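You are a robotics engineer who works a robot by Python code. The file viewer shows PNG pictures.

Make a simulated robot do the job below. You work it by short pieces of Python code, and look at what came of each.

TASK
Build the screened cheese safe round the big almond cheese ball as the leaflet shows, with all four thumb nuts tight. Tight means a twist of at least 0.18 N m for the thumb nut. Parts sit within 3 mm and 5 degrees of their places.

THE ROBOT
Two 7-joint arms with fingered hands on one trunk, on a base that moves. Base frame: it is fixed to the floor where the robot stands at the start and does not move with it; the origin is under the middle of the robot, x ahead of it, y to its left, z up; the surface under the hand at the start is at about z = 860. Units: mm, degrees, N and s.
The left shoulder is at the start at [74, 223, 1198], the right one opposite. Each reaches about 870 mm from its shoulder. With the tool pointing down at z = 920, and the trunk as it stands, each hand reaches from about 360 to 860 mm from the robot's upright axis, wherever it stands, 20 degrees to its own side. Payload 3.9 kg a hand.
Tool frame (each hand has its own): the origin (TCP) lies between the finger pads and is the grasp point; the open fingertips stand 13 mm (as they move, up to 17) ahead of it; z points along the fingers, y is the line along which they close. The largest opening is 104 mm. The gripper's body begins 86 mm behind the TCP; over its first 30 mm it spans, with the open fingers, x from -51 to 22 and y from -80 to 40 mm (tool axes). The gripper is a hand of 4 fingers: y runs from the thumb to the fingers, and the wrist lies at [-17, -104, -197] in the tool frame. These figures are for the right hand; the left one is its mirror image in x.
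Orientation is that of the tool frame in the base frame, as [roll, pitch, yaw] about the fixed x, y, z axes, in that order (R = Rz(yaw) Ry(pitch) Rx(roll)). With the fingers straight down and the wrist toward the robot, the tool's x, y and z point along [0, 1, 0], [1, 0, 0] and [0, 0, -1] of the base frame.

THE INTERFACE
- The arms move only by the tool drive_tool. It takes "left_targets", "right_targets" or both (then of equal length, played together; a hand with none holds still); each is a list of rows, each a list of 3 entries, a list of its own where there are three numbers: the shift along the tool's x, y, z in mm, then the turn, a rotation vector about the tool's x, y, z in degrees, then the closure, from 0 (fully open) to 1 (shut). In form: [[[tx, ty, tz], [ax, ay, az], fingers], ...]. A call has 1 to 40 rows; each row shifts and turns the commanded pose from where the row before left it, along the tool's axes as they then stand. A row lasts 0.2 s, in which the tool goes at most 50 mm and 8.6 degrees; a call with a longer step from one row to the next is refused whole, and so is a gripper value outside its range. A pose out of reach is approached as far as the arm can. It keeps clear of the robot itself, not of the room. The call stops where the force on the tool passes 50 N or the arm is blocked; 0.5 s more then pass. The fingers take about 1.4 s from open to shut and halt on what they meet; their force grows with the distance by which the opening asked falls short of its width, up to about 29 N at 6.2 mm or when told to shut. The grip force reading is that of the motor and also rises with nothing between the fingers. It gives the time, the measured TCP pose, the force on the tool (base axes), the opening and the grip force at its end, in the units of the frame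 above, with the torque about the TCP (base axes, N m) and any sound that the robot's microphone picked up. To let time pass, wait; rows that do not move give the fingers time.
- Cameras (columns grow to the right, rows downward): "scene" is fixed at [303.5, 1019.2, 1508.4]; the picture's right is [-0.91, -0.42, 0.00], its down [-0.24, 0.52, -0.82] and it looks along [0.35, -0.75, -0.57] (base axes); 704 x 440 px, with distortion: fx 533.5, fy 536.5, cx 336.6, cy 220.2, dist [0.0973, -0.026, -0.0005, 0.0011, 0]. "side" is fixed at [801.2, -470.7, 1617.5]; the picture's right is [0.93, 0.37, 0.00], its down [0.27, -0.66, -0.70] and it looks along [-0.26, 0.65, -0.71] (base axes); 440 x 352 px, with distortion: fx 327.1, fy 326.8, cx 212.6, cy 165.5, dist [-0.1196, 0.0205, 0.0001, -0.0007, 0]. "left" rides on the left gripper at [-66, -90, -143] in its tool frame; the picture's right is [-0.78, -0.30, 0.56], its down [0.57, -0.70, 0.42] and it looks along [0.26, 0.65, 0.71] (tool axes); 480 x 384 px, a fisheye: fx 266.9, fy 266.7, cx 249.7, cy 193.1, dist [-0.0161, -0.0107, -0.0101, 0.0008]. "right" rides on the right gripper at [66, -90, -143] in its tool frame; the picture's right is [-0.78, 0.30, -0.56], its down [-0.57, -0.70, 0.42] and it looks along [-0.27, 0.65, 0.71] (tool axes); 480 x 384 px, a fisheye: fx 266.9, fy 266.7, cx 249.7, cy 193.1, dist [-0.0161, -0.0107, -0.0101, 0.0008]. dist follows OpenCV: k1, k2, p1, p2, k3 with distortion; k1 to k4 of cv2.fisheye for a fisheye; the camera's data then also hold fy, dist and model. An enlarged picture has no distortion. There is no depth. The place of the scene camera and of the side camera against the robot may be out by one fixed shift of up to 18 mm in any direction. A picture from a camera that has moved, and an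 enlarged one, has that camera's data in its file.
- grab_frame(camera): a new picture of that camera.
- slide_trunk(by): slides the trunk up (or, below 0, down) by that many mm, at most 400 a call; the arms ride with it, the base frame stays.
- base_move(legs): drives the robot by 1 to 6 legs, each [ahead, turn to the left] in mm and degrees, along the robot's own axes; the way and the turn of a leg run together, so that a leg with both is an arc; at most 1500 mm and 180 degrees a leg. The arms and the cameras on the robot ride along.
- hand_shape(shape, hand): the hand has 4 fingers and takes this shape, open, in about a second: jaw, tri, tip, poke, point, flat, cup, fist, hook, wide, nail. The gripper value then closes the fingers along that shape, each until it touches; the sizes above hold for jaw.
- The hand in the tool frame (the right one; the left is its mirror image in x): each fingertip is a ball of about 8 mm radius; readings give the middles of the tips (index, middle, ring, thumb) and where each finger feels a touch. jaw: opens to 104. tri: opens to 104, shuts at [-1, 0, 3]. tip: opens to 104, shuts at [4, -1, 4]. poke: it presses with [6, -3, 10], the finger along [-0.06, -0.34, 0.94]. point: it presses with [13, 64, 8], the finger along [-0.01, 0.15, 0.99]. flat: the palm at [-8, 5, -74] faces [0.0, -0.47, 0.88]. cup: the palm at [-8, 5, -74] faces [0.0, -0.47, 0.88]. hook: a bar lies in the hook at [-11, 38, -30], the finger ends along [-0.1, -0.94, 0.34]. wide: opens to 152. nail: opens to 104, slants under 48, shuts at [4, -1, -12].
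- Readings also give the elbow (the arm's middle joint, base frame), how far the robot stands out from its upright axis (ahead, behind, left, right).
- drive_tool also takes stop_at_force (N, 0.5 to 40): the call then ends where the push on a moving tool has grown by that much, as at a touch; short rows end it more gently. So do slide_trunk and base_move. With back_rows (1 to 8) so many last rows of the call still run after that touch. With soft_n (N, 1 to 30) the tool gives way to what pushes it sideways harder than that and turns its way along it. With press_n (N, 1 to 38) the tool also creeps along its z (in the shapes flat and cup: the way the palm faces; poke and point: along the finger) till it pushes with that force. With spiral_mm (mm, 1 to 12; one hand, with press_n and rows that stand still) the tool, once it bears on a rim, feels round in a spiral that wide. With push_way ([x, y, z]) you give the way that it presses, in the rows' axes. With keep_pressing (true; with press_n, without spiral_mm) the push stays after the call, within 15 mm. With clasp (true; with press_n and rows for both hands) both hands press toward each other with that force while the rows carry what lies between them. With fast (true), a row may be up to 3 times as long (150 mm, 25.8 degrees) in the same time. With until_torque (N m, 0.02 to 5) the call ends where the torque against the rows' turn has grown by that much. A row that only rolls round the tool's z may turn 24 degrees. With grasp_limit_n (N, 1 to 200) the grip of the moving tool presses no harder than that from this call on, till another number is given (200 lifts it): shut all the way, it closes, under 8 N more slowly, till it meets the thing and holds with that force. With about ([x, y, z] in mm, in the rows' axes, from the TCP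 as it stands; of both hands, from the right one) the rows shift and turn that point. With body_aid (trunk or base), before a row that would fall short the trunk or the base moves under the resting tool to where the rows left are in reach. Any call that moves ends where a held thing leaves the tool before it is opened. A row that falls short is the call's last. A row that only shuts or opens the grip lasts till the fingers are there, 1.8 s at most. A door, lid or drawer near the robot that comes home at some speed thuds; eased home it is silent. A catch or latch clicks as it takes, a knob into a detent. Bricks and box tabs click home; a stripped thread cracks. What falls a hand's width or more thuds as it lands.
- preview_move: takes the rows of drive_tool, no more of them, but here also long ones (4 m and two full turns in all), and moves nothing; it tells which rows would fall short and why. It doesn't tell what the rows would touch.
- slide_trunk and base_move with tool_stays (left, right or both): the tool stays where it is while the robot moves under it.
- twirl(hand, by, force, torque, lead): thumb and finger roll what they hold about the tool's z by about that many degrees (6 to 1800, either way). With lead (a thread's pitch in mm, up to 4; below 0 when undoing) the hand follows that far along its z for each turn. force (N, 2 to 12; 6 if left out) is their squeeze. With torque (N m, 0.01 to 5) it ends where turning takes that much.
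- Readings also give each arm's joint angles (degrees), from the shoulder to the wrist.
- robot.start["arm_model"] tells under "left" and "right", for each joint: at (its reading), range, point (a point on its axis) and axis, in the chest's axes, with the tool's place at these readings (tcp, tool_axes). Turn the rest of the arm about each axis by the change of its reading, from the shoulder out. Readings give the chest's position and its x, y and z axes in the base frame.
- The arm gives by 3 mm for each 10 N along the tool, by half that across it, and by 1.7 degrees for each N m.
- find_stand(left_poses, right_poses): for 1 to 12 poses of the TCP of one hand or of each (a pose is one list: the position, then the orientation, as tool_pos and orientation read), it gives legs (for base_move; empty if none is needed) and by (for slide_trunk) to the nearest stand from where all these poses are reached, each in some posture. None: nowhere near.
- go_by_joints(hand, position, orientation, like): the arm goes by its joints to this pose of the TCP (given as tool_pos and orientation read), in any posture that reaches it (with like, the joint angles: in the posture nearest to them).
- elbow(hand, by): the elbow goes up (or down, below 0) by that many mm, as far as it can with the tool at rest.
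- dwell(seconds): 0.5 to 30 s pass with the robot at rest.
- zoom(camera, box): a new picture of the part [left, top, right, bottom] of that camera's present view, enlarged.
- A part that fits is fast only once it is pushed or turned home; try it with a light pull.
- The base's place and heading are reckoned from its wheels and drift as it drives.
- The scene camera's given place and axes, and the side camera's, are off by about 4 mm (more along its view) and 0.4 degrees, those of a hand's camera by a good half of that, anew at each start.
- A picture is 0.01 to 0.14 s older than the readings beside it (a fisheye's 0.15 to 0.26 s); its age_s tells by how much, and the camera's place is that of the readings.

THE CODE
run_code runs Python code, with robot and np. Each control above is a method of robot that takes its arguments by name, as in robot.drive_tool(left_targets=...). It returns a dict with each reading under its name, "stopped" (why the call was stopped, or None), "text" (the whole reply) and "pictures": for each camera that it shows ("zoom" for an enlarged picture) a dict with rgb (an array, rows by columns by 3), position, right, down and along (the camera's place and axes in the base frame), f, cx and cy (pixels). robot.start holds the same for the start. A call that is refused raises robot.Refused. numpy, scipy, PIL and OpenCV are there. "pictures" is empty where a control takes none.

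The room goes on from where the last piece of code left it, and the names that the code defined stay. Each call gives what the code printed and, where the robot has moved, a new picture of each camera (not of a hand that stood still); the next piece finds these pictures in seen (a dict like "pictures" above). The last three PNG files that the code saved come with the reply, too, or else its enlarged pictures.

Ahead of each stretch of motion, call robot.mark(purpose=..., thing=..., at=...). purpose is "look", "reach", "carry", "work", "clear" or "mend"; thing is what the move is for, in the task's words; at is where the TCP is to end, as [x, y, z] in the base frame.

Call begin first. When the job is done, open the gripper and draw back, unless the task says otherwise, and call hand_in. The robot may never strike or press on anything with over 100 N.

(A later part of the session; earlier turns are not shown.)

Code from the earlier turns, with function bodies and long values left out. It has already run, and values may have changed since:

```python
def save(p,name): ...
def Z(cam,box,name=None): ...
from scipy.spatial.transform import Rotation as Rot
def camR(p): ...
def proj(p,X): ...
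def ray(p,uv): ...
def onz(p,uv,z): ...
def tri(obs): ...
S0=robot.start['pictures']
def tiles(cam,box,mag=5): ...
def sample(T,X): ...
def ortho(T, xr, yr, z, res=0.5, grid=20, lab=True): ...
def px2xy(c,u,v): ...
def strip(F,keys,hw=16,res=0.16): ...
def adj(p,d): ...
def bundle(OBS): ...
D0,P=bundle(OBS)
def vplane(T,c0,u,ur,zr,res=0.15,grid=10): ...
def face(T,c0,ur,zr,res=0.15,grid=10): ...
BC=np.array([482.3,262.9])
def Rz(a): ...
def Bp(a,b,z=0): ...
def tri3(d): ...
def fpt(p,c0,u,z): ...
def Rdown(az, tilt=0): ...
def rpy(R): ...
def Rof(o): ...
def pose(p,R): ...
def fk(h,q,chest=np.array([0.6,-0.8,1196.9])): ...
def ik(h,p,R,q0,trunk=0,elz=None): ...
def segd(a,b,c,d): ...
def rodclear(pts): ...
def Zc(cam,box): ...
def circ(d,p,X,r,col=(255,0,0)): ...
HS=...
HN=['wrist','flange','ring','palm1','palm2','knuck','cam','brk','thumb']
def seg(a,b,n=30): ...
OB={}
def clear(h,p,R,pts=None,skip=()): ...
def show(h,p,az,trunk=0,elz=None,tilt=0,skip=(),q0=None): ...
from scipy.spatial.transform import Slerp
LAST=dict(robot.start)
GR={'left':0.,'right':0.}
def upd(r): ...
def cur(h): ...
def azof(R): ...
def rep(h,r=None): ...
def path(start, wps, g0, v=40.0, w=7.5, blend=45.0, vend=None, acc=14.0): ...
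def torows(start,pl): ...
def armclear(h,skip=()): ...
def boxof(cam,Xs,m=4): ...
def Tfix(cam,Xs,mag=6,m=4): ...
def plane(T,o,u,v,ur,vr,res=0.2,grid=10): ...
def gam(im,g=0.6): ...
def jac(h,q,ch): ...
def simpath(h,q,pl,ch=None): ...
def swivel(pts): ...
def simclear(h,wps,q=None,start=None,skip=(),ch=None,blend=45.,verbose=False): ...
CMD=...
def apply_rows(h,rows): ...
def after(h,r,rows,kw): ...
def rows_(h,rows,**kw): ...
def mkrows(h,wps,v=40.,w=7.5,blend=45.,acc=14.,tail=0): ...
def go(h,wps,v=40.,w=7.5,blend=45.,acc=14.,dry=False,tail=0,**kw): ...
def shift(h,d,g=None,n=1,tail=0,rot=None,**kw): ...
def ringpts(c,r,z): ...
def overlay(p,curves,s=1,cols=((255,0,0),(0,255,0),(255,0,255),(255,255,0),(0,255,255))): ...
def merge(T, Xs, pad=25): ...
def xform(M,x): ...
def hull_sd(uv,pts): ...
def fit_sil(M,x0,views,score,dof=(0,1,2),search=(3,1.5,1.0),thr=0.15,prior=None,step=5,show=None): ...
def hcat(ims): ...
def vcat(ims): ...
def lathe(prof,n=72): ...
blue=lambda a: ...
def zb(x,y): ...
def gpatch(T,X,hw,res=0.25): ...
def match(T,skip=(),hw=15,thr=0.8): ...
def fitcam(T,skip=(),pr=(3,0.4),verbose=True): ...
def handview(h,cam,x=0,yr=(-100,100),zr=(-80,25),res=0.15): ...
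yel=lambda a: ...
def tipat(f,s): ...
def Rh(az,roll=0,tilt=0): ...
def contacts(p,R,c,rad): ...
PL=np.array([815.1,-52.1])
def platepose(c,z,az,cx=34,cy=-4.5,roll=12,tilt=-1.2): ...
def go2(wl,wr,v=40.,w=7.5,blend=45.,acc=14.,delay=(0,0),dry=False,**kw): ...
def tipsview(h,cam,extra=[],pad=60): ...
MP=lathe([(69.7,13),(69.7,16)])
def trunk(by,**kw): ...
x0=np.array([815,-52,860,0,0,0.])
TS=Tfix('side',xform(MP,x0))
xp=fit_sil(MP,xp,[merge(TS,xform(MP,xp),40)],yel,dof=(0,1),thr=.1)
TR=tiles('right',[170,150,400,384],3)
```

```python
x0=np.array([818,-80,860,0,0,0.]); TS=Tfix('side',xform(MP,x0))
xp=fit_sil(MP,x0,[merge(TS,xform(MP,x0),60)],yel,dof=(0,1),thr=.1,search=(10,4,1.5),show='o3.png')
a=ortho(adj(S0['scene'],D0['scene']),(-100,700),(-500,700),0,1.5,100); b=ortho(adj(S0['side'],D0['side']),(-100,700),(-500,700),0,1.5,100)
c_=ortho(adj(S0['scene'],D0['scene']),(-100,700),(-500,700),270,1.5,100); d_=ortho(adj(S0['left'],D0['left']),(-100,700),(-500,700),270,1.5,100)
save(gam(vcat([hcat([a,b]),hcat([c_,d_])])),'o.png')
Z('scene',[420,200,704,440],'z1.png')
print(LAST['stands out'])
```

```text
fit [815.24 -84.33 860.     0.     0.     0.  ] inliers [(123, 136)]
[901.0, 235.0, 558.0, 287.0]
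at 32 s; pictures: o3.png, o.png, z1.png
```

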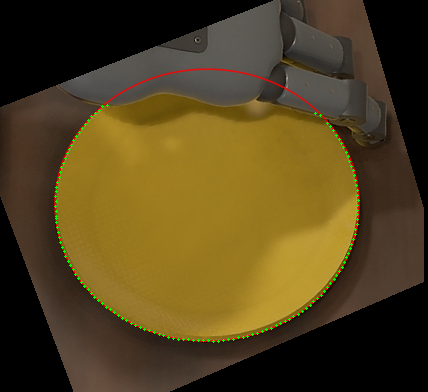

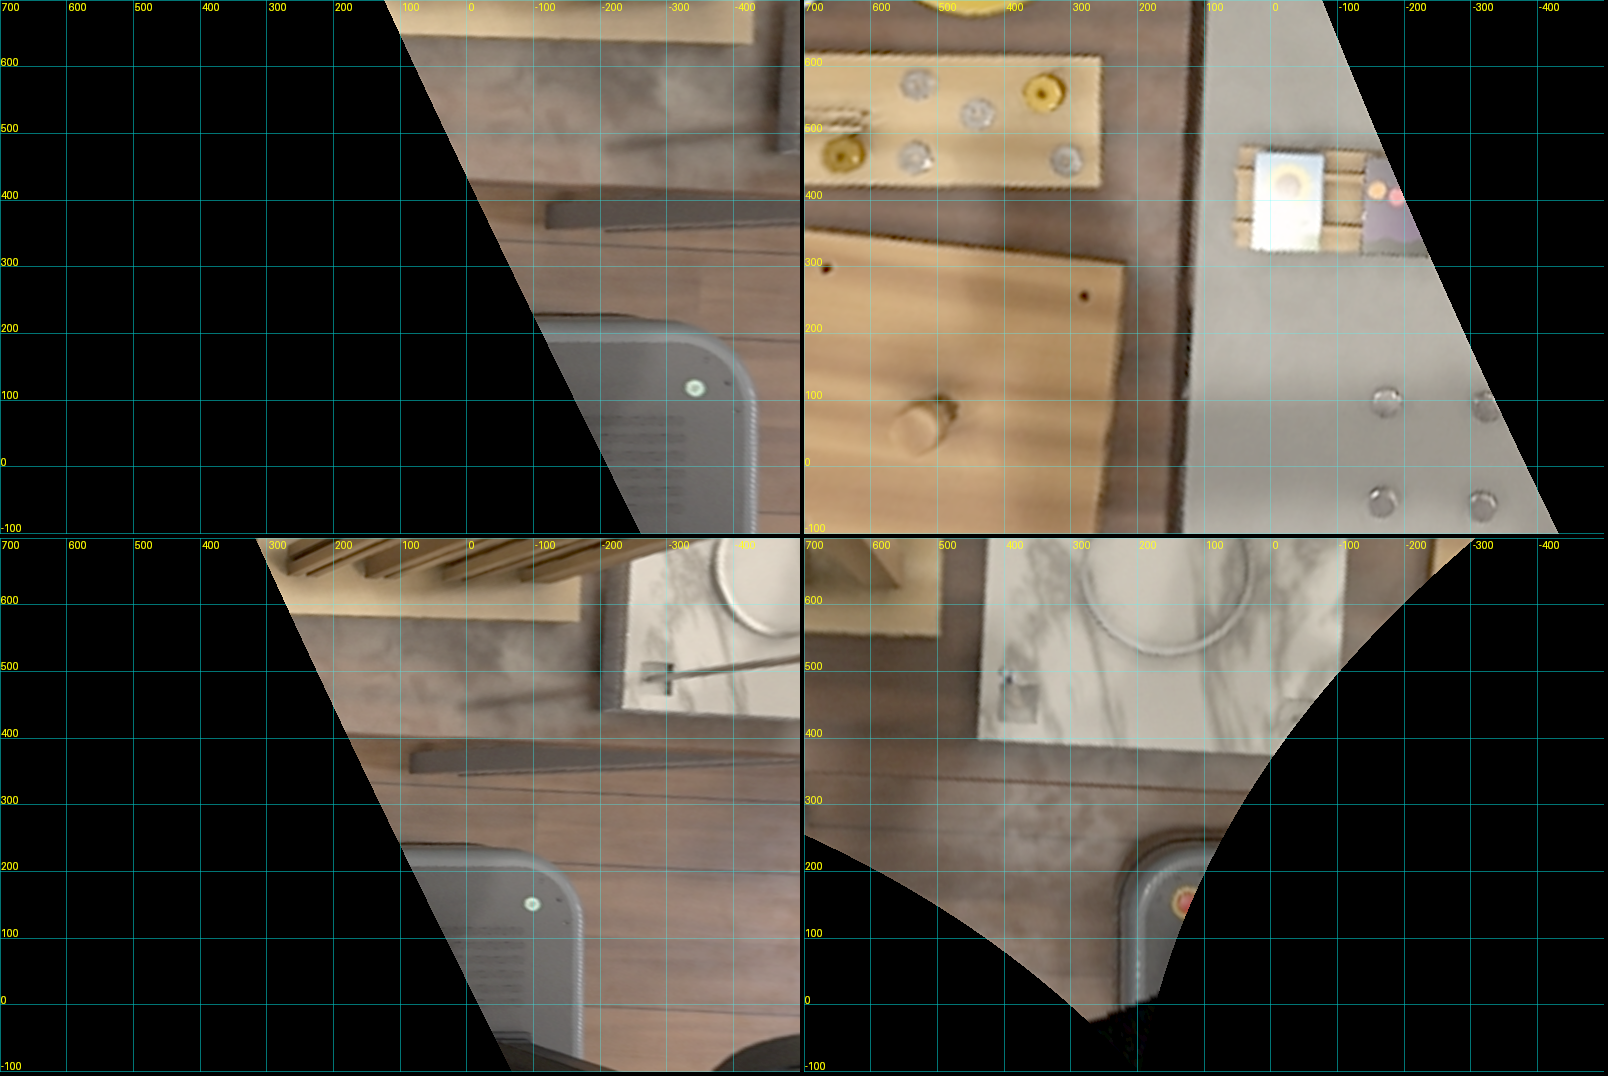

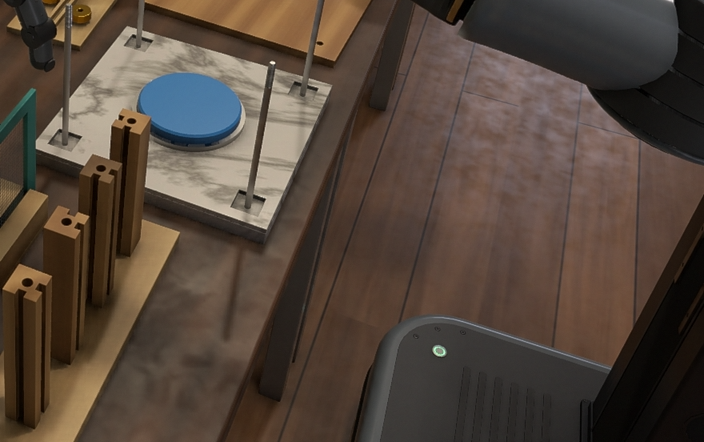

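```python
PL=np.array([815.2,-84.3])
def Rflat(h,T=68,beta=15,yaw=0):
    return Rz(yaw)@Rot.from_euler('y',-beta,degrees=True).as_matrix()@Rdown(-90 if h=='right' else 90,-T)
FT={'right':np.array([-23,103,-20.]),'left':np.array([23,103,-20.])}
def flatpose(h,c,z,gap=77,T=68,beta=15,yaw=0):
    R=Rflat(h,T,beta,yaw); tip=np.r_[c,z]+Rz(yaw)@np.array([0,gap*(-1 if h=='right' else 1),0]); return tip-R@FT[h],R
def ikc(h,p,R,q0,ch,elz=None):
    return ik(h,p-np.array([ch[0],ch[1],0]),R,np.array(q0,float),ch[2]-1196.9,elz)
def show2(h,p,R,ch,q0=None,skip=()):
    q,e,pts=ikc(h,p,R,LAST[h+'_joint angles'] if q0 is None else q0,ch); pts=pts+[ch[0],ch[1],0]
    print(h,p.round(0),'ch',ch,'err %.1f'%e,q.round(0),'el',pts[3].round(0),'wr',pts[5].round(0),clear(h,p,R,pts,skip)); return q
print(Rflat('right')@np.array([0,.8,.6]))
for h in('left','right'):
    for bx in(0,90):
        for cz in(1150,1200,1300):
            show2(h,*flatpose(h,PL,870),(bx,0,cz))
    for bx in(0,90):
        for cz in(1200,1300): show2(h,*flatpose(h,BC,903.6,yaw=-3),(bx,0,cz))
        show2(h,*flatpose(h,BC,1060,yaw=-3),(bx,0,1390))
```

```text
[ 0.25  0.26 -0.93]
left [815. -64. 961.] ch (0, 0, 1150) err 23.6 [ 86.   9. -54.  21.  91. -60. 109.] el [ 374.  154. 1145.] wr [ 717.   79. 1116.] [(52, 'rodNR', 'elbow'), (65, 'rodFR', 'forearm'), (169, 'rodNL', 'elbow')]
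left [815. -64. 961.] ch (0, 0, 1200) err 27.8 [ 82.   8. -56.  21.  91. -55. 108.] el [ 371.  154. 1172.] wr [ 711.   79. 1117.] [(76, 'rodFR', 'forearm'), (79, 'rodNR', 'elbow'), (170, 'leaf', 'wrist')]
left [815. -64. 961.] ch (0, 0, 1300) err 44.3 [ 74.   5. -62.  21.  91. -44. 108.] el [ 360.  154. 1228.] wr [ 688.   76. 1122.] [(95, 'rodFR', 'forearm'), (135, 'rodNR', 'elbow'), (170, 'leaf', 'wrist')]
left [815. -64. 961.] ch (90, 0, 1150) err 0.0 [ 76.  31. -62.  67.  90. -61. 132.] el [ 462.  276. 1122.] wr [ 754.   79. 1121.] [(48, 'rodFR', 'forearm'), (73, 'rodNL', 'elbow'), (74, 'rodNR', 'upper')]
left [815. -64. 961.] ch (90, 0, 1200) err 0.0 [ 71.  28. -63.  64.  87. -58. 129.] el [ 458.  269. 1146.] wr [ 754.   79. 1121.] [(60, 'rodFR', 'forearm'), (92, 'rodNL', 'elbow'), (95, 'rodNR', 'upper')]
left [815. -64. 961.] ch (90, 0, 1300) err 0.0 [ 66.  19. -64.  51.  86. -51. 120.] el [ 449.  235. 1204.] wr [ 754.   79. 1121.] [(89, 'rodFR', 'forearm'), (127, 'rodNR', 'elbow'), (153, 'rodNL', 'elbow')]
left [483. 283. 995.] ch (0, 0, 1200) err 0.0 [ 46. 108. -58. 121. 130. -49.  94.] el [ 112.  498. 1288.] wr [ 430.  429. 1155.] [(28, 'post1', 'knuck'), (30, 'rodNL', 'palm1'), (73, 'rodFL', 'knuck')]
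left [483. 283. 995.] ch (0, 0, 1300) err 0.0 [ 41.  98. -65. 116. 122. -40.  91.] el [ 141.  503. 1343.] wr [ 430.  429. 1155.] [(28, 'post1', 'knuck'), (30, 'rodNL', 'palm1'), (73, 'rodFL', 'knuck')]
left [ 483.  283. 1151.] ch (0, 0, 1390) err 0.0 [ 44. 105. -60. 120. 127. -46.  93.] el [ 122.  500. 1465.] wr [ 430.  429. 1311.] [(108, 'rodNL', 'knuck'), (126, 'post1', 'knuck'), (128, 'rodFL', 'knuck')]
left [483. 283. 995.] ch (90, 0, 1200) err 0.0 [ 42. 126. -60. 136. 142. -42.  83.] el [ 139.  472. 1347.] wr [ 430.  429. 1155.] [(28, 'post1', 'knuck'), (30, 'rodNL', 'palm1'), (73, 'rodFL', 'knuck')]
left [483. 283. 995.] ch (90, 0, 1300) err 0.0 [ 35. 112. -67. 131. 128. -31.  84.] el [ 182.  497. 1395.] wr [ 430.  429. 1155.] [(28, 'post1', 'knuck'), (30, 'rodNL', 'palm1'), (73, 'rodFL', 'knuck')]
left [ 483.  283. 1151.] ch (90, 0, 1390) err 0.0 [ 39. 122. -62. 135. 138. -38.  83.] el [ 154.  481. 1522.] wr [ 430.  429. 1311.] [(108, 'rodNL', 'knuck'), (126, 'post1', 'knuck'), (128, 'rodFL', 'knuck')]
right [ 815. -104.  961.] ch (0, 0, 1150) err 14.0 [ 81.  22. -46.  21.  91. -70.  94.] el [ 380. -230. 1146.] wr [ 732. -243. 1119.] [(358, 'rodNR', 'elbow'), (370, 'rodFR', 'forearm'), (407, 'leaf', 'thumb')]
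right [ 815. -104.  961.] ch (0, 0, 1200) err 17.6 [ 77.  21. -47.  21.  91. -66.  93.] el [ 378. -229. 1173.] wr [ 727. -242. 1120.] [(366, 'rodNR', 'elbow'), (372, 'rodFR', 'forearm'), (407, 'leaf', 'thumb')]
right [ 815. -104.  961.] ch (0, 0, 1300) err 32.4 [ 70.  18. -50.  21.  91. -54.  91.] el [ 368. -226. 1229.] wr [ 705. -235. 1125.] [(373, 'rodFR', 'forearm'), (385, 'rodNR', 'elbow'), (407, 'leaf', 'thumb')]
right [ 815. -104.  961.] ch (90, 0, 1150) err 0.0 [ 68.  50. -57.  74.  99. -65. 117.] el [ 424. -372. 1125.] wr [ 754. -247. 1121.] [(380, 'rodFR', 'thumb'), (407, 'leaf', 'thumb'), (410, 'rodNR', 'upper')]
right [ 815. -104.  961.] ch (90, 0, 1200) err 0.0 [ 64.  47. -58.  71.  97. -62. 115.] el [ 423. -366. 1151.] wr [ 754. -247. 1121.] [(380, 'rodFR', 'thumb'), (407, 'leaf', 'thumb'), (426, 'rodNR', 'upper')]
right [ 815. -104.  961.] ch (90, 0, 1300) err 0.0 [ 58.  38. -57.  60.  93. -56. 106.] el [ 423. -336. 1203.] wr [ 754. -247. 1121.] [(380, 'rodFR', 'thumb'), (407, 'leaf', 'thumb'), (458, 'rodNR', 'upper')]
right [481. 243. 995.] ch (0, 0, 1200) err 0.0 [ 37.  -5. -48. 102.  25. -90. 160.] el [ 255. -155.  980.] wr [ 413.  103. 1155.] [(30, 'rodNR', 'palm1'), (73, 'rodFR', 'knuck'), (164, 'rodNL', 'thumb')]
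right [481. 243. 995.] ch (0, 0, 1300) err 0.0 [ 28.  -4. -52.  95.  19. -78. 155.] el [ 217. -167. 1052.] wr [ 413.  103. 1155.] [(30, 'rodNR', 'palm1'), (73, 'rodFR', 'knuck'), (164, 'rodNL', 'thumb')]
right [ 481.  243. 1151.] ch (0, 0, 1390) err 0.0 [ 34.  -5. -50. 100.  23. -86. 159.] el [ 241. -160. 1159.] wr [ 413.  103. 1311.] [(108, 'rodNR', 'knuck'), (128, 'rodFR', 'knuck'), (205, 'rodNL', 'knuck')]
right [481. 243. 995.] ch (90, 0, 1200) err 0.0 [ 24.  -9. -57. 114.  12. -97. 163.] el [ 283. -144.  947.] wr [ 413.  103. 1155.] [(30, 'rodNR', 'palm1'), (73, 'rodFR', 'knuck'), (164, 'rodNL', 'thumb')]
right [481. 243. 995.] ch (90, 0, 1300) err 0.0 [ 14.  -4. -61. 107.   7. -83. 158.] el [ 243. -172. 1025.] wr [ 413.  103. 1155.] [(30, 'rodNR', 'palm1'), (73, 'rodFR', 'knuck'), (164, 'rodNL', 'thumb')]
right [ 481.  243. 1151.] ch (90, 0, 1390) err 0.0 [ 20.  -7. -59. 112.  11. -93. 161.] el [ 270. -156. 1128.] wr [ 413.  103. 1311.] [(108, 'rodNR', 'knuck'), (128, 'rodFR', 'knuck'), (205, 'rodNL', 'knuck')]
at 32 s; pictures: none, as the robot has not moved
```

```python
robot.mark(purpose='mend',thing='yellow plate',at=[815,-104,1050])
CMD['right']=(np.array([812.5,-15.0,874.0]),CMD['right'][1])
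rows_('right',[[[0,0,-3],[0,0,0],0.3],[[0,0,-3],[0,0,0],0.2],[[0,0,-4],[0,0,0],0.1]],grasp_limit_n=200)
trunk(110)
upd(robot.hand_shape(shape='flat',hand='right')); GR['right']=0; rep('right')
upd(robot.hand_shape(shape='flat',hand='left')); GR['left']=0; rep('left')
for h in CMD: print(h,CMD[h][0],cur(h)[0])
save(vcat([handview('left','scene',x=36,yr=(-80,130),zr=(-130,10),res=.2),handview('left','side',x=-14,yr=(-80,130),zr=(-130,10),res=.2)]),'o.png')
```

```text
right t 32.7 pos [813.6 -16.5 882.4] az -0.20 zax [ 0.04 12.01] F [0.2, 0.2, -0.6] T [0.04, -0.01, 0.04] w 106.0 gf 0.0 stop None
   q [80.8, 14.5, -70.0, 33.6, 66.7, -47.5, 44.5] el [379.5, -188.3, 1098.0] chest [-0.7, -0.4, 1128.1] tips [[12.1, 57.6, 3.2], [-10.7, 60.0, 3.4], [-34.8, 57.2, 0.0], [0.3, -58.8, 0.9]]
   > right joints allow a turn about the tool's z of: [10.0, -10.0]
   cmd [812.41 -17.08 883.78] meas-cmd [ 1.19  0.58 -1.38]
trunk 107.90000000000009 None
right t 35.8 pos [813.6 -17.9 992.1] az -0.20 zax [ 0.04 12.01] F [-0.8, -0.4, 1.2] T [0.03, -0.03, 0.0] w 95.8 gf 0.2 stop None
   q [80.8, 14.6, -70.0, 33.7, 66.8, -47.6, 44.6] el [377.6, -192.2, 1207.1] chest [0.9, 1.0, 1236.0] tips [[16.2, 95.5, -23.7], [-11.0, 103.4, -17.0], [-39.1, 95.7, -22.9], [51.3, 50.4, -44.1]]
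left t 36.7 pos [ 602.4  477.8 1187.4] az -10.10 zax [-0.56  0.3 ] F [-0.4, -0.3, -0.1] T [-0.02, -0.01, -0.06] w 96.1 gf 0.1 stop None
   q [58.2, 97.0, -44.0, 91.1, 100.4, -65.1, 2.4] el [159.6, 492.7, 1308.0] chest [1.1, 0.9, 1236.0] tips [[-15.5, 93.3, -22.4], [10.4, 104.0, -17.1], [38.2, 93.3, -19.2], [-48.0, 51.6, -45.6]]
left [ 600.  480. 1188.] [ 602.4  477.8 1187.4]
right [812.41 -17.08 993.78] [813.7 -18.  991.9]
at 37 s; pictures: scene, right, left, side, o.png
```

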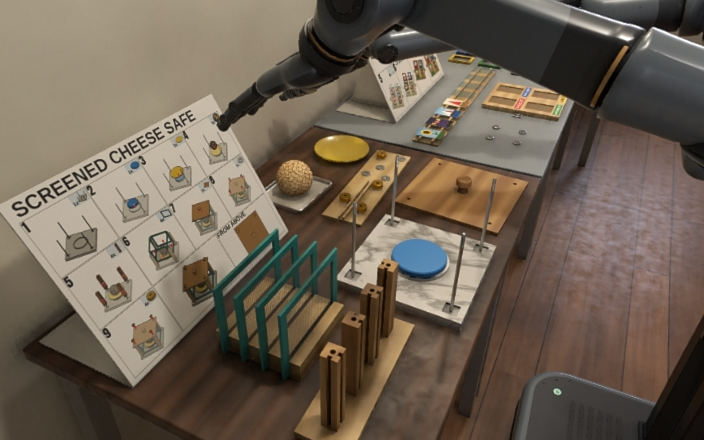

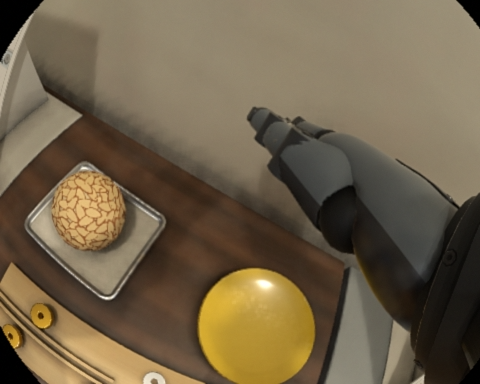

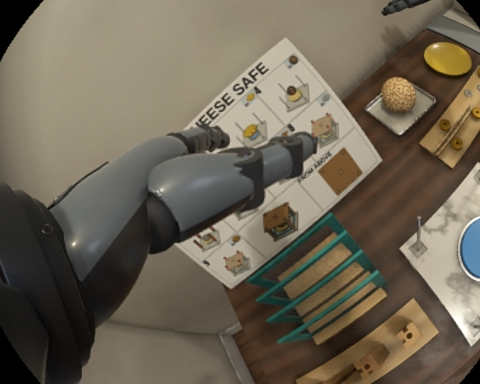

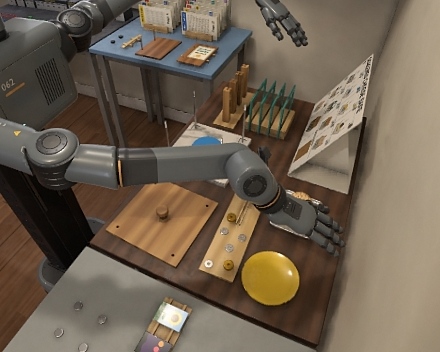

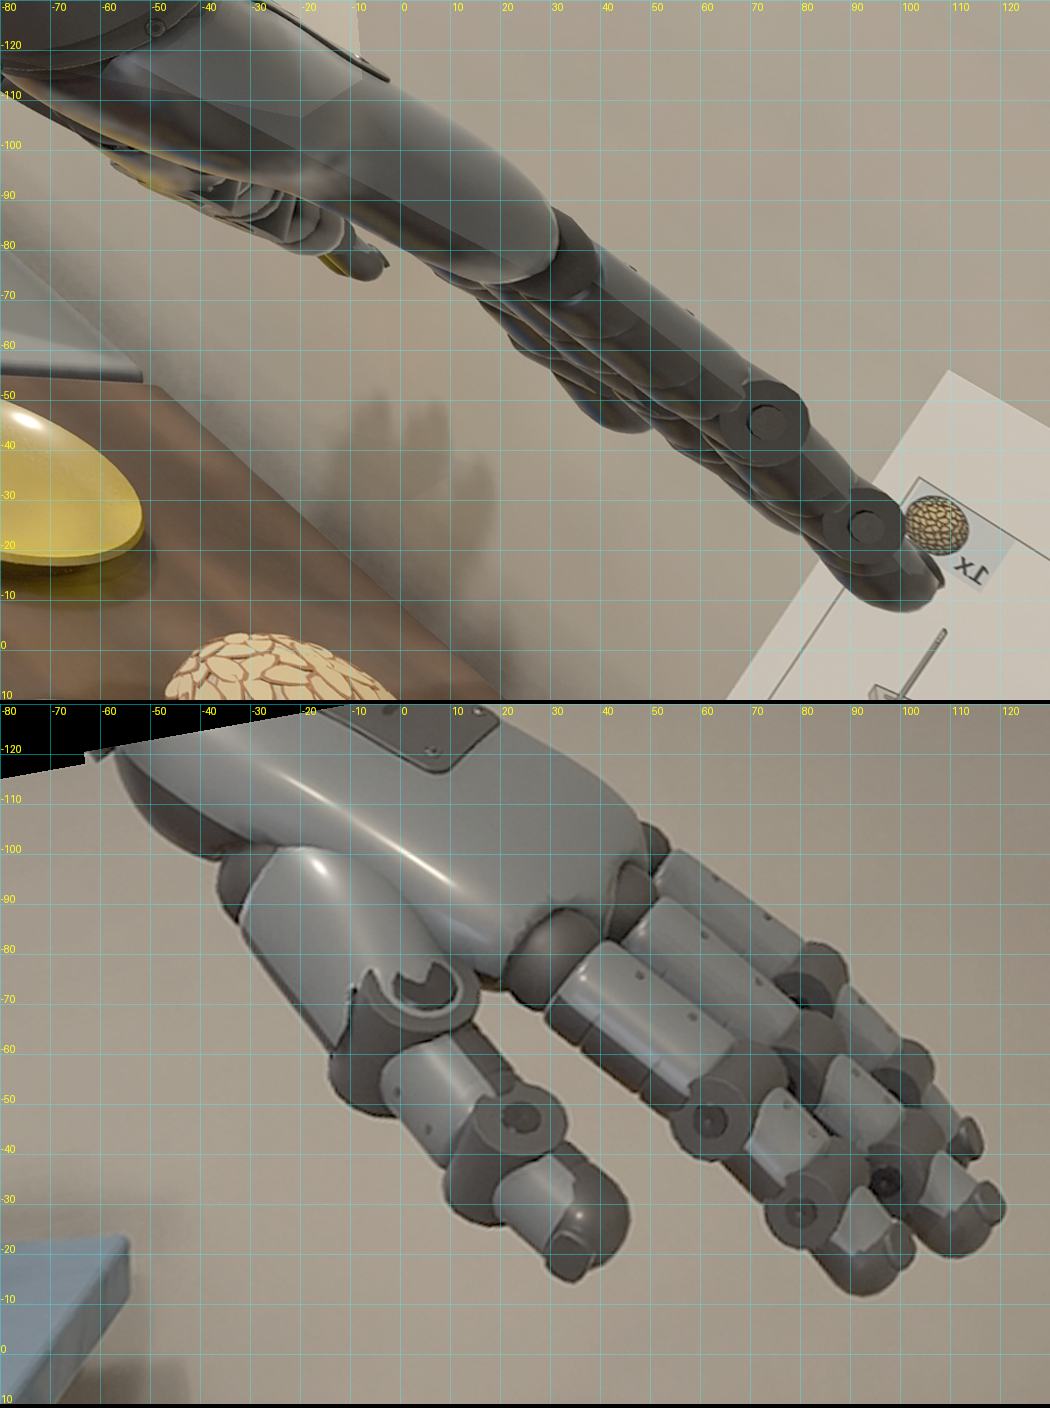

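```python
x0=np.array([815,-84,860,0,0,0.])
xp=fit_sil(MP,x0,[merge(Tfix(c,xform(MP,x0)),xform(MP,x0),60) for c in('side','scene')],yel,dof=(0,1,2),thr=.1,search=(4,1.5)); PL=xp[:2].copy()
TM=np.array([-10.7,103.7,-17.]); TRg=np.array([-38.6,94.5,-21.]); LD=np.array([0,np.cos(np.radians(50)),np.sin(np.radians(50))])
def mir(h,v): return np.array(v)*[1 if h=='right' else -1,1,1]
def Rflat(h,lam=20,yaw=0):
    d=mir(h,TM-TRg); d/=np.linalg.norm(d); l=LD-d*(d@LD); l/=np.linalg.norm(l)
    s=1 if h=='right' else -1
    W=np.array([[1,0,0],[0,s*np.sin(np.radians(lam)),-np.cos(np.radians(lam))]]); 
    A=np.c_[d,l,np.cross(d,l)]; B=np.c_[W[0],W[1],np.cross(W[0],W[1])]
    return Rz(yaw)@B@A.T
def flatpose(h,c,z,gap=77,lam=20,yaw=0):
    R=Rflat(h,lam,yaw); tip=np.r_[c,z]+Rz(yaw)@np.array([0,gap*(-1 if h=='right' else 1),0]); return tip-R@mir(h,(TM+TRg)/2),R
HS0,HN0=HS,HN
HSF=[((-17,-104,-197),50),((-17,-71,-153),42),((-17,-55,-132),38),((66,-90,-143),20),((35,-82,-148),14)]+[((x,y,z),17) for x in(-35,-12,10) for y,z in((-35,-108),(-15,-101),(5,-92),(25,-82))]+[((-37,50,-63),11),((-38,70,-46),11),((13,50,-63),11),((14,70,-46),11),((30,-15,-80),17),((40,10,-68),14),((47,32,-55),12),((50,51,-45),10)]
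HNF=['wrist','flange','ring','cam','brk']+['palm']*12+['fing']*4+['thumb']*4
HS,HN=HSF,HNF
OB['ball']=(np.array([[814.5,124.4,897.5]]),40)
for lam in(12,20,27):
    print('lam',lam,'palm faces',Rflat('right',lam)@np.array([0,-.47,.88]))
    for h in('left','right'):
        show2(h,*flatpose(h,PL,870,lam=lam),(70,0,1150))
        show2(h,*flatpose(h,BC,903.6,lam=lam,yaw=-3),(70,0,1250))
        show2(h,*flatpose(h,BC,903.6,gap=87,lam=lam,yaw=-3),(70,0,1250))
```

```text
fit [796.03 -92.52 859.41   0.     0.     0.  ] inliers [(181, 183), (144, 150)]
lam 12 palm faces [-0.03  0.98 -0.2 ]
left [791. -94. 938.] ch (70, 0, 1150) err 0.0 [ 77.  20. -63.  63.  70. -71. 138.] el [ 446.  222. 1114.] wr [ 716.   -4. 1128.] [(44, 'rodNR', 'upper'), (47, 'rodFR', 'forearm'), (91, 'ball', 'fing')]
left [477. 262. 971.] ch (70, 0, 1250) err 0.0 [ -0. 122. -30. 144.  85. -25. 128.] el [ 166.  476. 1389.] wr [ 407.  355. 1162.] [(19, 'rodNL', 'palm'), (35, 'rodFL', 'thumb'), (68, 'post1', 'palm')]
left [478. 272. 971.] ch (70, 0, 1250) err 0.0 [ 17. 119. -47. 144.  85. -28. 124.] el [ 154.  484. 1377.] wr [ 408.  365. 1162.] [(15, 'rodNL', 'palm'), (30, 'rodFL', 'thumb'), (58, 'post1', 'palm')]
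right [791. -91. 938.] ch (70, 0, 1150) err 0.0 [ 66.  45. -57.  80.  76. -72. 127.] el [ 411. -356. 1107.] wr [ 716. -181. 1128.] [(231, 'ball', 'thumb'), (332, 'rodFR', 'ring'), (387, 'leaf', 'thumb')]
right [477. 265. 971.] ch (70, 0, 1250) err 0.0 [ 36. -10. -64.  96.  13. -99. 167.] el [ 305. -129. 1025.] wr [ 398.  179. 1161.] [(19, 'rodNR', 'palm'), (35, 'rodFR', 'thumb'), (131, 'rodNL', 'ring')]
right [477. 255. 971.] ch (70, 0, 1250) err 0.0 [  34.   -9.  -64.   98.   12. -100.  166.] el [ 301. -135. 1020.] wr [ 398.  169. 1161.] [(15, 'rodNR', 'palm'), (30, 'rodFR', 'thumb'), (140, 'rodNL', 'ring')]
lam 20 palm faces [-0.03  1.   -0.06]
left [791. -84. 948.] ch (70, 0, 1150) err 0.0 [ 74.  26. -61.  69.  74. -66. 138.] el [ 443.  253. 1106.] wr [ 716.   32. 1124.] [(36, 'rodFR', 'forearm'), (52, 'rodNR', 'upper'), (71, 'rodNL', 'elbow')]
left [478. 272. 982.] ch (70, 0, 1250) err 0.0 [ 36. 119. -63. 141. 106. -28. 106.] el [ 145.  487. 1371.] wr [ 409.  391. 1157.] [(14, 'rodNL', 'palm'), (30, 'rodFL', 'thumb'), (54, 'post1', 'palm')]
left [478. 282. 982.] ch (70, 0, 1250) err 0.0 [ 35. 119. -63. 140. 109. -28. 102.] el [ 144.  486. 1373.] wr [ 410.  401. 1157.] [(14, 'rodNL', 'palm'), (26, 'rodFL', 'thumb'), (45, 'post1', 'palm')]
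right [ 791. -101.  948.] ch (70, 0, 1150) err 0.0 [ 66.  49. -57.  81.  84. -66. 124.] el [ 401. -374. 1113.] wr [ 716. -217. 1124.] [(244, 'ball', 'thumb'), (354, 'rodFR', 'ring'), (406, 'leaf', 'thumb')]
right [477. 255. 982.] ch (70, 0, 1250) err 0.0 [ 28.  -8. -62. 103.   9. -94. 163.] el [ 279. -147. 1004.] wr [ 396.  143. 1157.] [(14, 'rodNR', 'palm'), (30, 'rodFR', 'thumb'), (152, 'rodFL', 'thumb')]
right [476. 245. 982.] ch (70, 0, 1250) err 0.0 [ 27.  -7. -62. 105.   9. -95. 163.] el [ 275. -153. 1000.] wr [ 396.  133. 1157.] [(14, 'rodNR', 'palm'), (26, 'rodFR', 'thumb'), (162, 'rodFL', 'thumb')]
lam 27 palm faces [-0.03  1.    0.06]
left [791. -74. 956.] ch (70, 0, 1150) err 0.0 [ 71.  30. -59.  72.  78. -61. 136.] el [ 437.  278. 1100.] wr [ 716.   62. 1116.] [(30, 'rodFR', 'forearm'), (48, 'rodNL', 'elbow'), (63, 'rodNR', 'upper')]
left [478. 282. 989.] ch (70, 0, 1250) err 0.0 [ 36. 119. -63. 135. 129. -30.  85.] el [ 145.  487. 1371.] wr [ 411.  422. 1150.] [(15, 'rodNL', 'palm'), (26, 'rodFL', 'thumb'), (43, 'post1', 'palm')]
left [479. 292. 989.] ch (70, 0, 1250) err 0.0 [ 37. 119. -63. 133. 132. -31.  82.] el [ 144.  487. 1372.] wr [ 411.  432. 1150.] [(20, 'rodNL', 'palm'), (25, 'rodFL', 'thumb'), (33, 'post1', 'palm')]
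right [ 791. -111.  956.] ch (70, 0, 1150) err 0.0 [ 65.  52. -56.  80.  93. -61. 120.] el [ 393. -388. 1117.] wr [ 716. -247. 1116.] [(253, 'ball', 'thumb'), (374, 'rodFR', 'ring'), (419, 'rodNR', 'upper')]
right [476. 245. 989.] ch (70, 0, 1250) err 0.0 [ 21.  -6. -61. 108.   6. -89. 160.] el [ 252. -160.  987.] wr [ 395.  113. 1150.] [(15, 'rodNR', 'palm'), (26, 'rodFR', 'thumb'), (162, 'rodFL', 'thumb')]
right [476. 235. 989.] ch (70, 0, 1250) err 0.0 [ 19.  -5. -60. 110.   6. -89. 159.] el [ 247. -166.  984.] wr [ 394.  103. 1150.] [(20, 'rodNR', 'palm'), (25, 'rodFR', 'thumb'), (171, 'rodFL', 'thumb')]
at 37 s; pictures: 229_zoom.png, 230_zoom.png, 231_zoom.png
```

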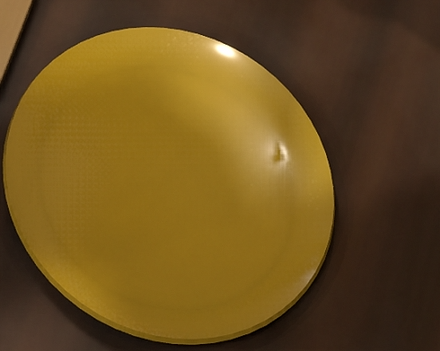

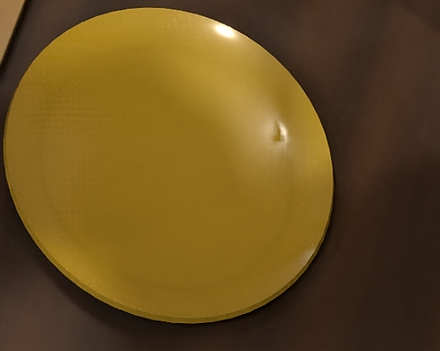

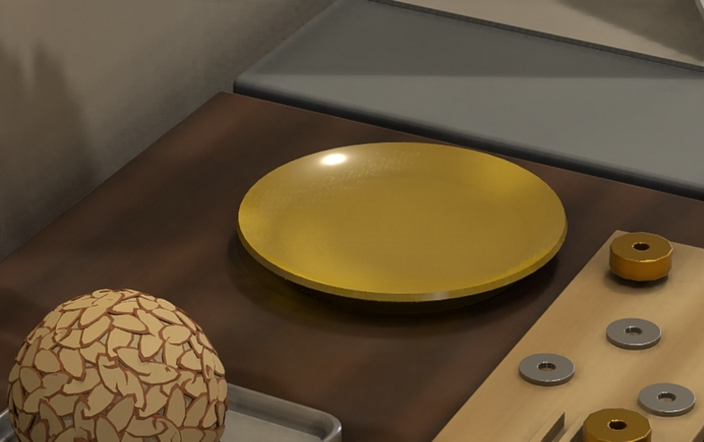

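```python
def Rflat(h,lam=20,yaw=-3,db=3):
    d=mir(h,TM-TRg); d/=np.linalg.norm(d); l=LD-d*(d@LD); l/=np.linalg.norm(l)
    s=1 if h=='right' else -1
    W=np.array([[1,0,0],[0,s*np.sin(np.radians(lam)),-np.cos(np.radians(lam))]]); 
    A=np.c_[d,l,np.cross(d,l)]; B=np.c_[W[0],W[1],np.cross(W[0],W[1])]
    return Rz(yaw)@Rot.from_euler('y',db,degrees=True).as_matrix()@B@A.T
def flatpose(h,c,z,gap=77,lam=22,yaw=-3):
    R=Rflat(h,lam,yaw); tip=np.r_[c,z]+Rz(yaw)@np.array([0,gap*(-1 if h=='right' else 1),0]); return tip-R@mir(h,(TM+TRg)/2),R
for h in('left','right'):
    p,R=flatpose(h,PL,870.5); print(p+R@mir(h,TM),p+R@mir(h,TRg))
BX=50; ch0=np.array(LAST['chest position'])
PRE={}
for h in('left','right'):
    print('==',h)
    p,R=flatpose(h,PL-[BX,0],990,gap=92); PRE[h]=(p,R)
    if h=='left': w_=[((690,200,1175),Slerp([0,1],Rot.from_matrix([CMD[h][1],R]))(.55).as_matrix(),0),(p,R,0)]
    else: w_=[(p,R,0)]
    PRE[h+'w']=w_
    q,s=simclear(h,w_,ch=ch0)
    ch=ch0+[BX,0,-60]; s=(s[0]+[BX,0,-60],s[1])
    q,s=simclear(h,[flatpose(h,PL,870.5,gap=88)+(0,),flatpose(h,PL,870.5)+(0,)],q,s,ch=ch)
    ch=ch+[0,0,200]; s=(s[0]+[0,0,200],s[1])
    q,s=simclear(h,[flatpose(h,BC,1070.5)+(0,)],q,s,ch=ch)
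    for tdz in(0,-80):
        simclear(h,[flatpose(h,BC,903.6)+(0,)],q,(s[0]+[0,0,tdz],s[1]),ch=ch+[0,0,tdz])
```

```text
[814.85 -16.4  869.72] [785.28 -14.85 871.28]
[ 806.79 -170.19  869.72] [ 777.22 -168.64  871.28]
== left
 clear [(132, 'ball', 'fing', [736.0, -18.0, 1089.0]), (132, 'leaf', 'fing', [698.0, 163.0, 1161.0]), (136, 'rodNR', 'elbow', [747.0, -66.0, 1071.0])] 
  end q [ 81.  23. -59.  54.  85. -69. 124.] el [ 380.  231. 1224.] margins [89. 46. 88. 52. 65. 32. 48.]
 clear [(56, 'rodNR', 'elbow', [796.0, -81.0, 951.0]), (58, 'rodFR', 'forearm', [796.0, -75.0, 951.0]), (73, 'ball', 'fing', [796.0, -69.0, 963.0])] 
  end q [ 78.  18. -61.  49.  84. -64. 123.] el [ 427.  212. 1140.] margins [90. 41. 86. 47. 79. 46. 48.]
 clear [(71, 'rodFR', 'fing', [613.0, 126.0, 1151.0]), (85, 'rodNL', 'fing', [482.0, 274.0, 1151.0]), (87, 'rodFL', 'fing', [516.0, 236.0, 1151.0])] 
  end q [ 31. 118. -48. 136. 122. -38. 100.] el [ 131.  486. 1502.] margins [94. 29. 86.  8. 42. 50. 35.]
 clear [(21, 'rodNL', 'palm', [482.0, 274.0, 984.0]), (25, 'rodFL', 'thumb', [482.0, 274.0, 1032.0]), (51, 'post1', 'palm', [482.0, 274.0, 990.0])] 
  end q [ 19.  94. -58. 123.  89. -29. 109.] el [ 172.  511. 1382.] margins [85. 30. 89.  9. 44. 78. 63.]
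 clear [(21, 'rodNL', 'palm', [482.0, 274.0, 984.0]), (25, 'rodFL', 'thumb', [482.0, 274.0, 1025.0]), (51, 'post1', 'palm', [482.0, 274.0, 990.0])] 
  end q [ 23. 106. -53. 131. 103. -32. 106.] el [ 156.  505. 1365.] margins [89. 29. 94.  9. 44. 77. 66.]
== right
 clear [(142, 'ball', 'thumb', [812.0, -20.0, 994.0]), (227, 'rodFR', 'cam', [812.0, -20.0, 994.0]), (233, 'leaf', 'thumb', [812.0, -20.0, 994.0])] 
  end q [ 66.  44. -46.  71.  83. -75. 121.] el [ 342. -353. 1196.] margins [90. 39. 77. 33. 81. 40. 51.]
 clear [(249, 'ball', 'thumb', [795.0, -104.0, 951.0]), (360, 'rodFR', 'ring', [795.0, -104.0, 951.0]), (411, 'leaf', 'thumb', [795.0, -104.0, 951.0])] 
  end q [ 63.  41. -49.  69.  80. -70. 121.] el [ 391. -342. 1111.] margins [104.  64.  98.  67.  81.  41.  51.]
 clear [(83, 'rodFR', 'fing', [515.0, 213.0, 1151.0]), (85, 'rodNR', 'fing', [481.0, 252.0, 1151.0]), (188, 'rodNL', 'fing', [481.0, 252.0, 1151.0])] 
  end q [ 62.  13. -71. 110.  44. -81. 189.] el [ 397. -210. 1254.] margins [108.  36.  76.  31.  84.  34. -17.]
 clear [(21, 'rodNR', 'palm', [481.0, 252.0, 984.0]), (25, 'rodFR', 'thumb', [481.0, 252.0, 1032.0]), (154, 'rodFL', 'thumb', [481.0, 252.0, 1032.0])] 
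  end q [ 52.  10. -85.  94.  30. -62. 189.] el [ 361. -211. 1198.] margins [108.  33.  62.  35. 121.  35. -17.]
 clear [(21, 'rodNR', 'palm', [481.0, 252.0, 984.0]), (25, 'rodFR', 'thumb', [481.0, 252.0, 1025.0]), (154, 'rodFL', 'thumb', [481.0, 252.0, 1045.0])] 
  end q [ 56.  13. -79. 103.  36. -72. 189.] el [ 380. -216. 1143.] margins [108.  36.  68.  35. 121.  35. -17.]
at 37 s; pictures: none, as the robot has not moved
```

```python
robot.mark(purpose='reach',thing='yellow plate',at=[796,-104,951])
go2(PRE['leftw'],PRE['rightw'],dry=True)
go2(PRE['leftw'],PRE['rightw'])
print(armclear('left'),armclear('right'))
```

```text
18 rows every row is in reach
left fingertips at the last pose, as now bent (base frame): [[786.0, -6.0, 1003.0], [764.0, -2.0, 984.0], [735.0, -3.0, 987.0], [804.0, -8.0, 1057.0]]
right fingertips at the last pose, as now bent (base frame): [[780.0, -189.0, 1006.0], [756.0, -189.0, 988.0], [726.0, -188.0, 990.0], [792.0, -188.0, 1058.0]]
  resync; cmd was [ 746.64  -66.09 1070.55]
left t 40.8 pos [ 745.6  -69.3 1065.1] az 59.12 zax [  3.06 -50.15] F [0.0, -0.7, 0.0] T [0.05, -0.02, -0.02] w 96.1 gf 0.1 stop None
   q [80.9, 21.2, -58.0, 51.3, 84.9, -70.0, 123.0] el [377.2, 218.8, 1223.2] chest [0.2, -0.3, 1238.0] tips [[-17.0, 95.4, -24.4], [11.5, 102.4, -14.6], [38.5, 96.8, -24.0], [-41.2, 56.4, -45.8]]
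   > left joints allow a turn about the tool's z of: [130.0, -10.0]
   > right joints allow a turn about the tool's z of: [30.0, -80.0]
   cmd [ 745.6  -69.3 1065.1] meas-cmd [0. 0. 0.]
right t 40.8 pos [ 745.1 -120.5 1068.2] az -64.96 zax [ 8.59 49.61] F [0.0, -0.3, 0.2] T [-0.02, -0.02, 0.0] w 0.0 gf 0.0 stop None
   q [66.8, 43.8, -46.9, 69.7, 83.8, -75.4, 120.6] el [344.9, -347.1, 1198.1] chest [0.2, -0.3, 1238.0] tips [[17.2, 94.8, -23.7], [-10.7, 105.1, -18.8], [-38.9, 96.2, -23.5], [40.4, 55.9, -46.7]]
   > left joints allow a turn about the tool's z of: [130.0, -10.0]
   > right joints allow a turn about the tool's z of: [30.0, -80.0]
   cmd [ 743.88 -118.87 1070.55] meas-cmd [ 1.22 -1.63 -2.35]
[(133, 'rodNR', 'elbow'), (135, 'ball', 'fing'), (159, 'rodFR', 'forearm')] [(301, 'ball', 'fing'), (378, 'rodFR', 'palm'), (439, 'leaf', 'thumb')]
at 41 s; pictures: scene, right, left, side
```

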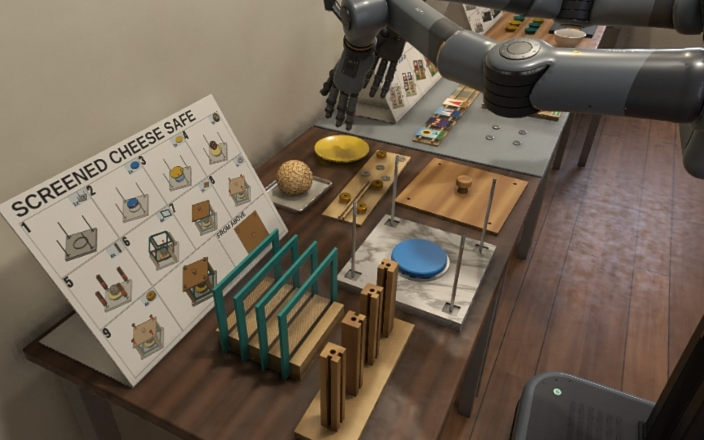

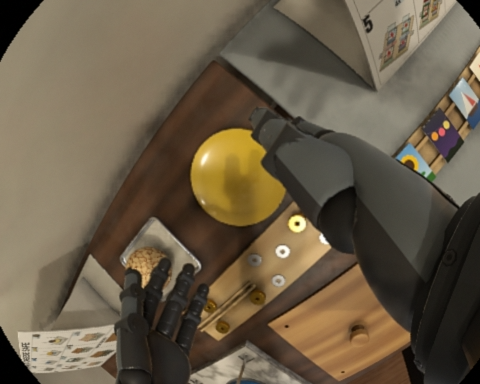

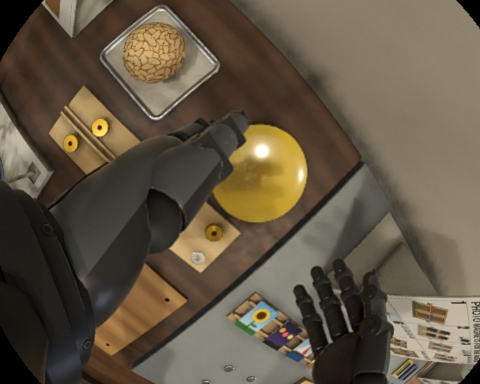

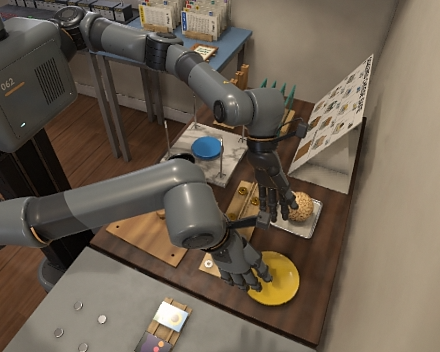

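```python
TM=np.array([-10.9,103.7,-17.]); TRg=np.array([-38.7,95.4,-22.3])
b0=np.array(LAST['robot x, y, heading']); upd(robot.base_move(legs=[[50,0]])); b1=np.array(LAST['robot x, y, heading']); print(b0,b1,LAST['stopped'])
for h in CMD: CMD[h]=(CMD[h][0]+[b1[0]-b0[0],b1[1]-b0[1],0],Rz(b1[2]-b0[2])@CMD[h][1])
trunk(-70)
for h in CMD: rep(h); print(CMD[h][0])
def tipsall(cam,extra=[],pad=60,w=1000,hands=('left','right')):
    X=np.vstack([cur(h)[0]+np.array(LAST[h+'_fingertips'])@cur(h)[1].T for h in hands])
    v=merge(Tfix(cam,list(X)+list(extra),m=10),list(X)+list(extra),pad); v['rgb']=gam(v['rgb'])
    s=max(1,int(round(w/v['rgb'].shape[1]))); cs=[]
    for x in X:
        a=x-v['position'];a/=np.linalg.norm(a);u=np.cross(a,[0,0,1.]);u/=np.linalg.norm(u);w_=np.cross(a,u);t=np.linspace(0,2*np.pi,90)
        cs.append(x+8*(np.cos(t)[:,None]*u+np.sin(t)[:,None]*w_))
    return overlay(v,cs,s,cols=((255,0,0),(0,255,0),(255,0,255),(0,255,255)))
save(hcat([tipsall('side'),tipsall('scene')]),'o2.png')
x0=np.r_[PL,860,0,0,0.]
for h in CMD:
    T=tiles(h,[150,60,400,300],3); print(h); fit_sil(MP,x0,[merge(T,xform(MP,x0),40)],yel,dof=(0,1),thr=.1,search=(5,2,1))
```

```text
[-0.6 -0.5 -0.1] [49.5  1.1 -0.1] None
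trunk -70.30000000000018 None
left t 43.8 pos [795.  -66.5 995.5] az 58.88 zax [  3.02 -50.16] F [-0.3, -0.2, 0.4] T [-0.02, 0.0, -0.01] w 96.1 gf 0.1 stop None
   q [81.0, 21.3, -58.2, 51.2, 85.1, -69.9, 123.0] el [426.8, 221.7, 1153.9] chest [49.0, -1.0, 1167.1] tips [[-17.0, 95.4, -24.4], [11.5, 102.4, -14.6], [38.5, 96.8, -24.0], [-41.2, 56.4, -45.8]]
[795.7 -67.7 995.1]
right t 43.8 pos [ 794.7 -120.4 1001.7] az -64.97 zax [ 8.65 49.64] F [-0.3, -0.3, 0.9] T [0.0, -0.02, -0.01] w 0.0 gf 0.0 stop None
   q [66.9, 43.6, -46.7, 69.5, 83.6, -75.6, 120.5] el [394.4, -350.6, 1129.4] chest [49.0, -1.0, 1167.1] tips [[17.2, 94.8, -23.7], [-10.7, 105.1, -18.8], [-38.9, 96.2, -23.5], [40.4, 55.9, -46.7]]
[ 793.98 -117.27 1000.55]
left
fit [790.87 -93.02 860.     0.     0.     0.  ] inliers [(165, 166)]
right
fit [794.09 -91.59 860.     0.     0.     0.  ] inliers [(124, 141)]
at 44 s; pictures: scene, right, left, side
```

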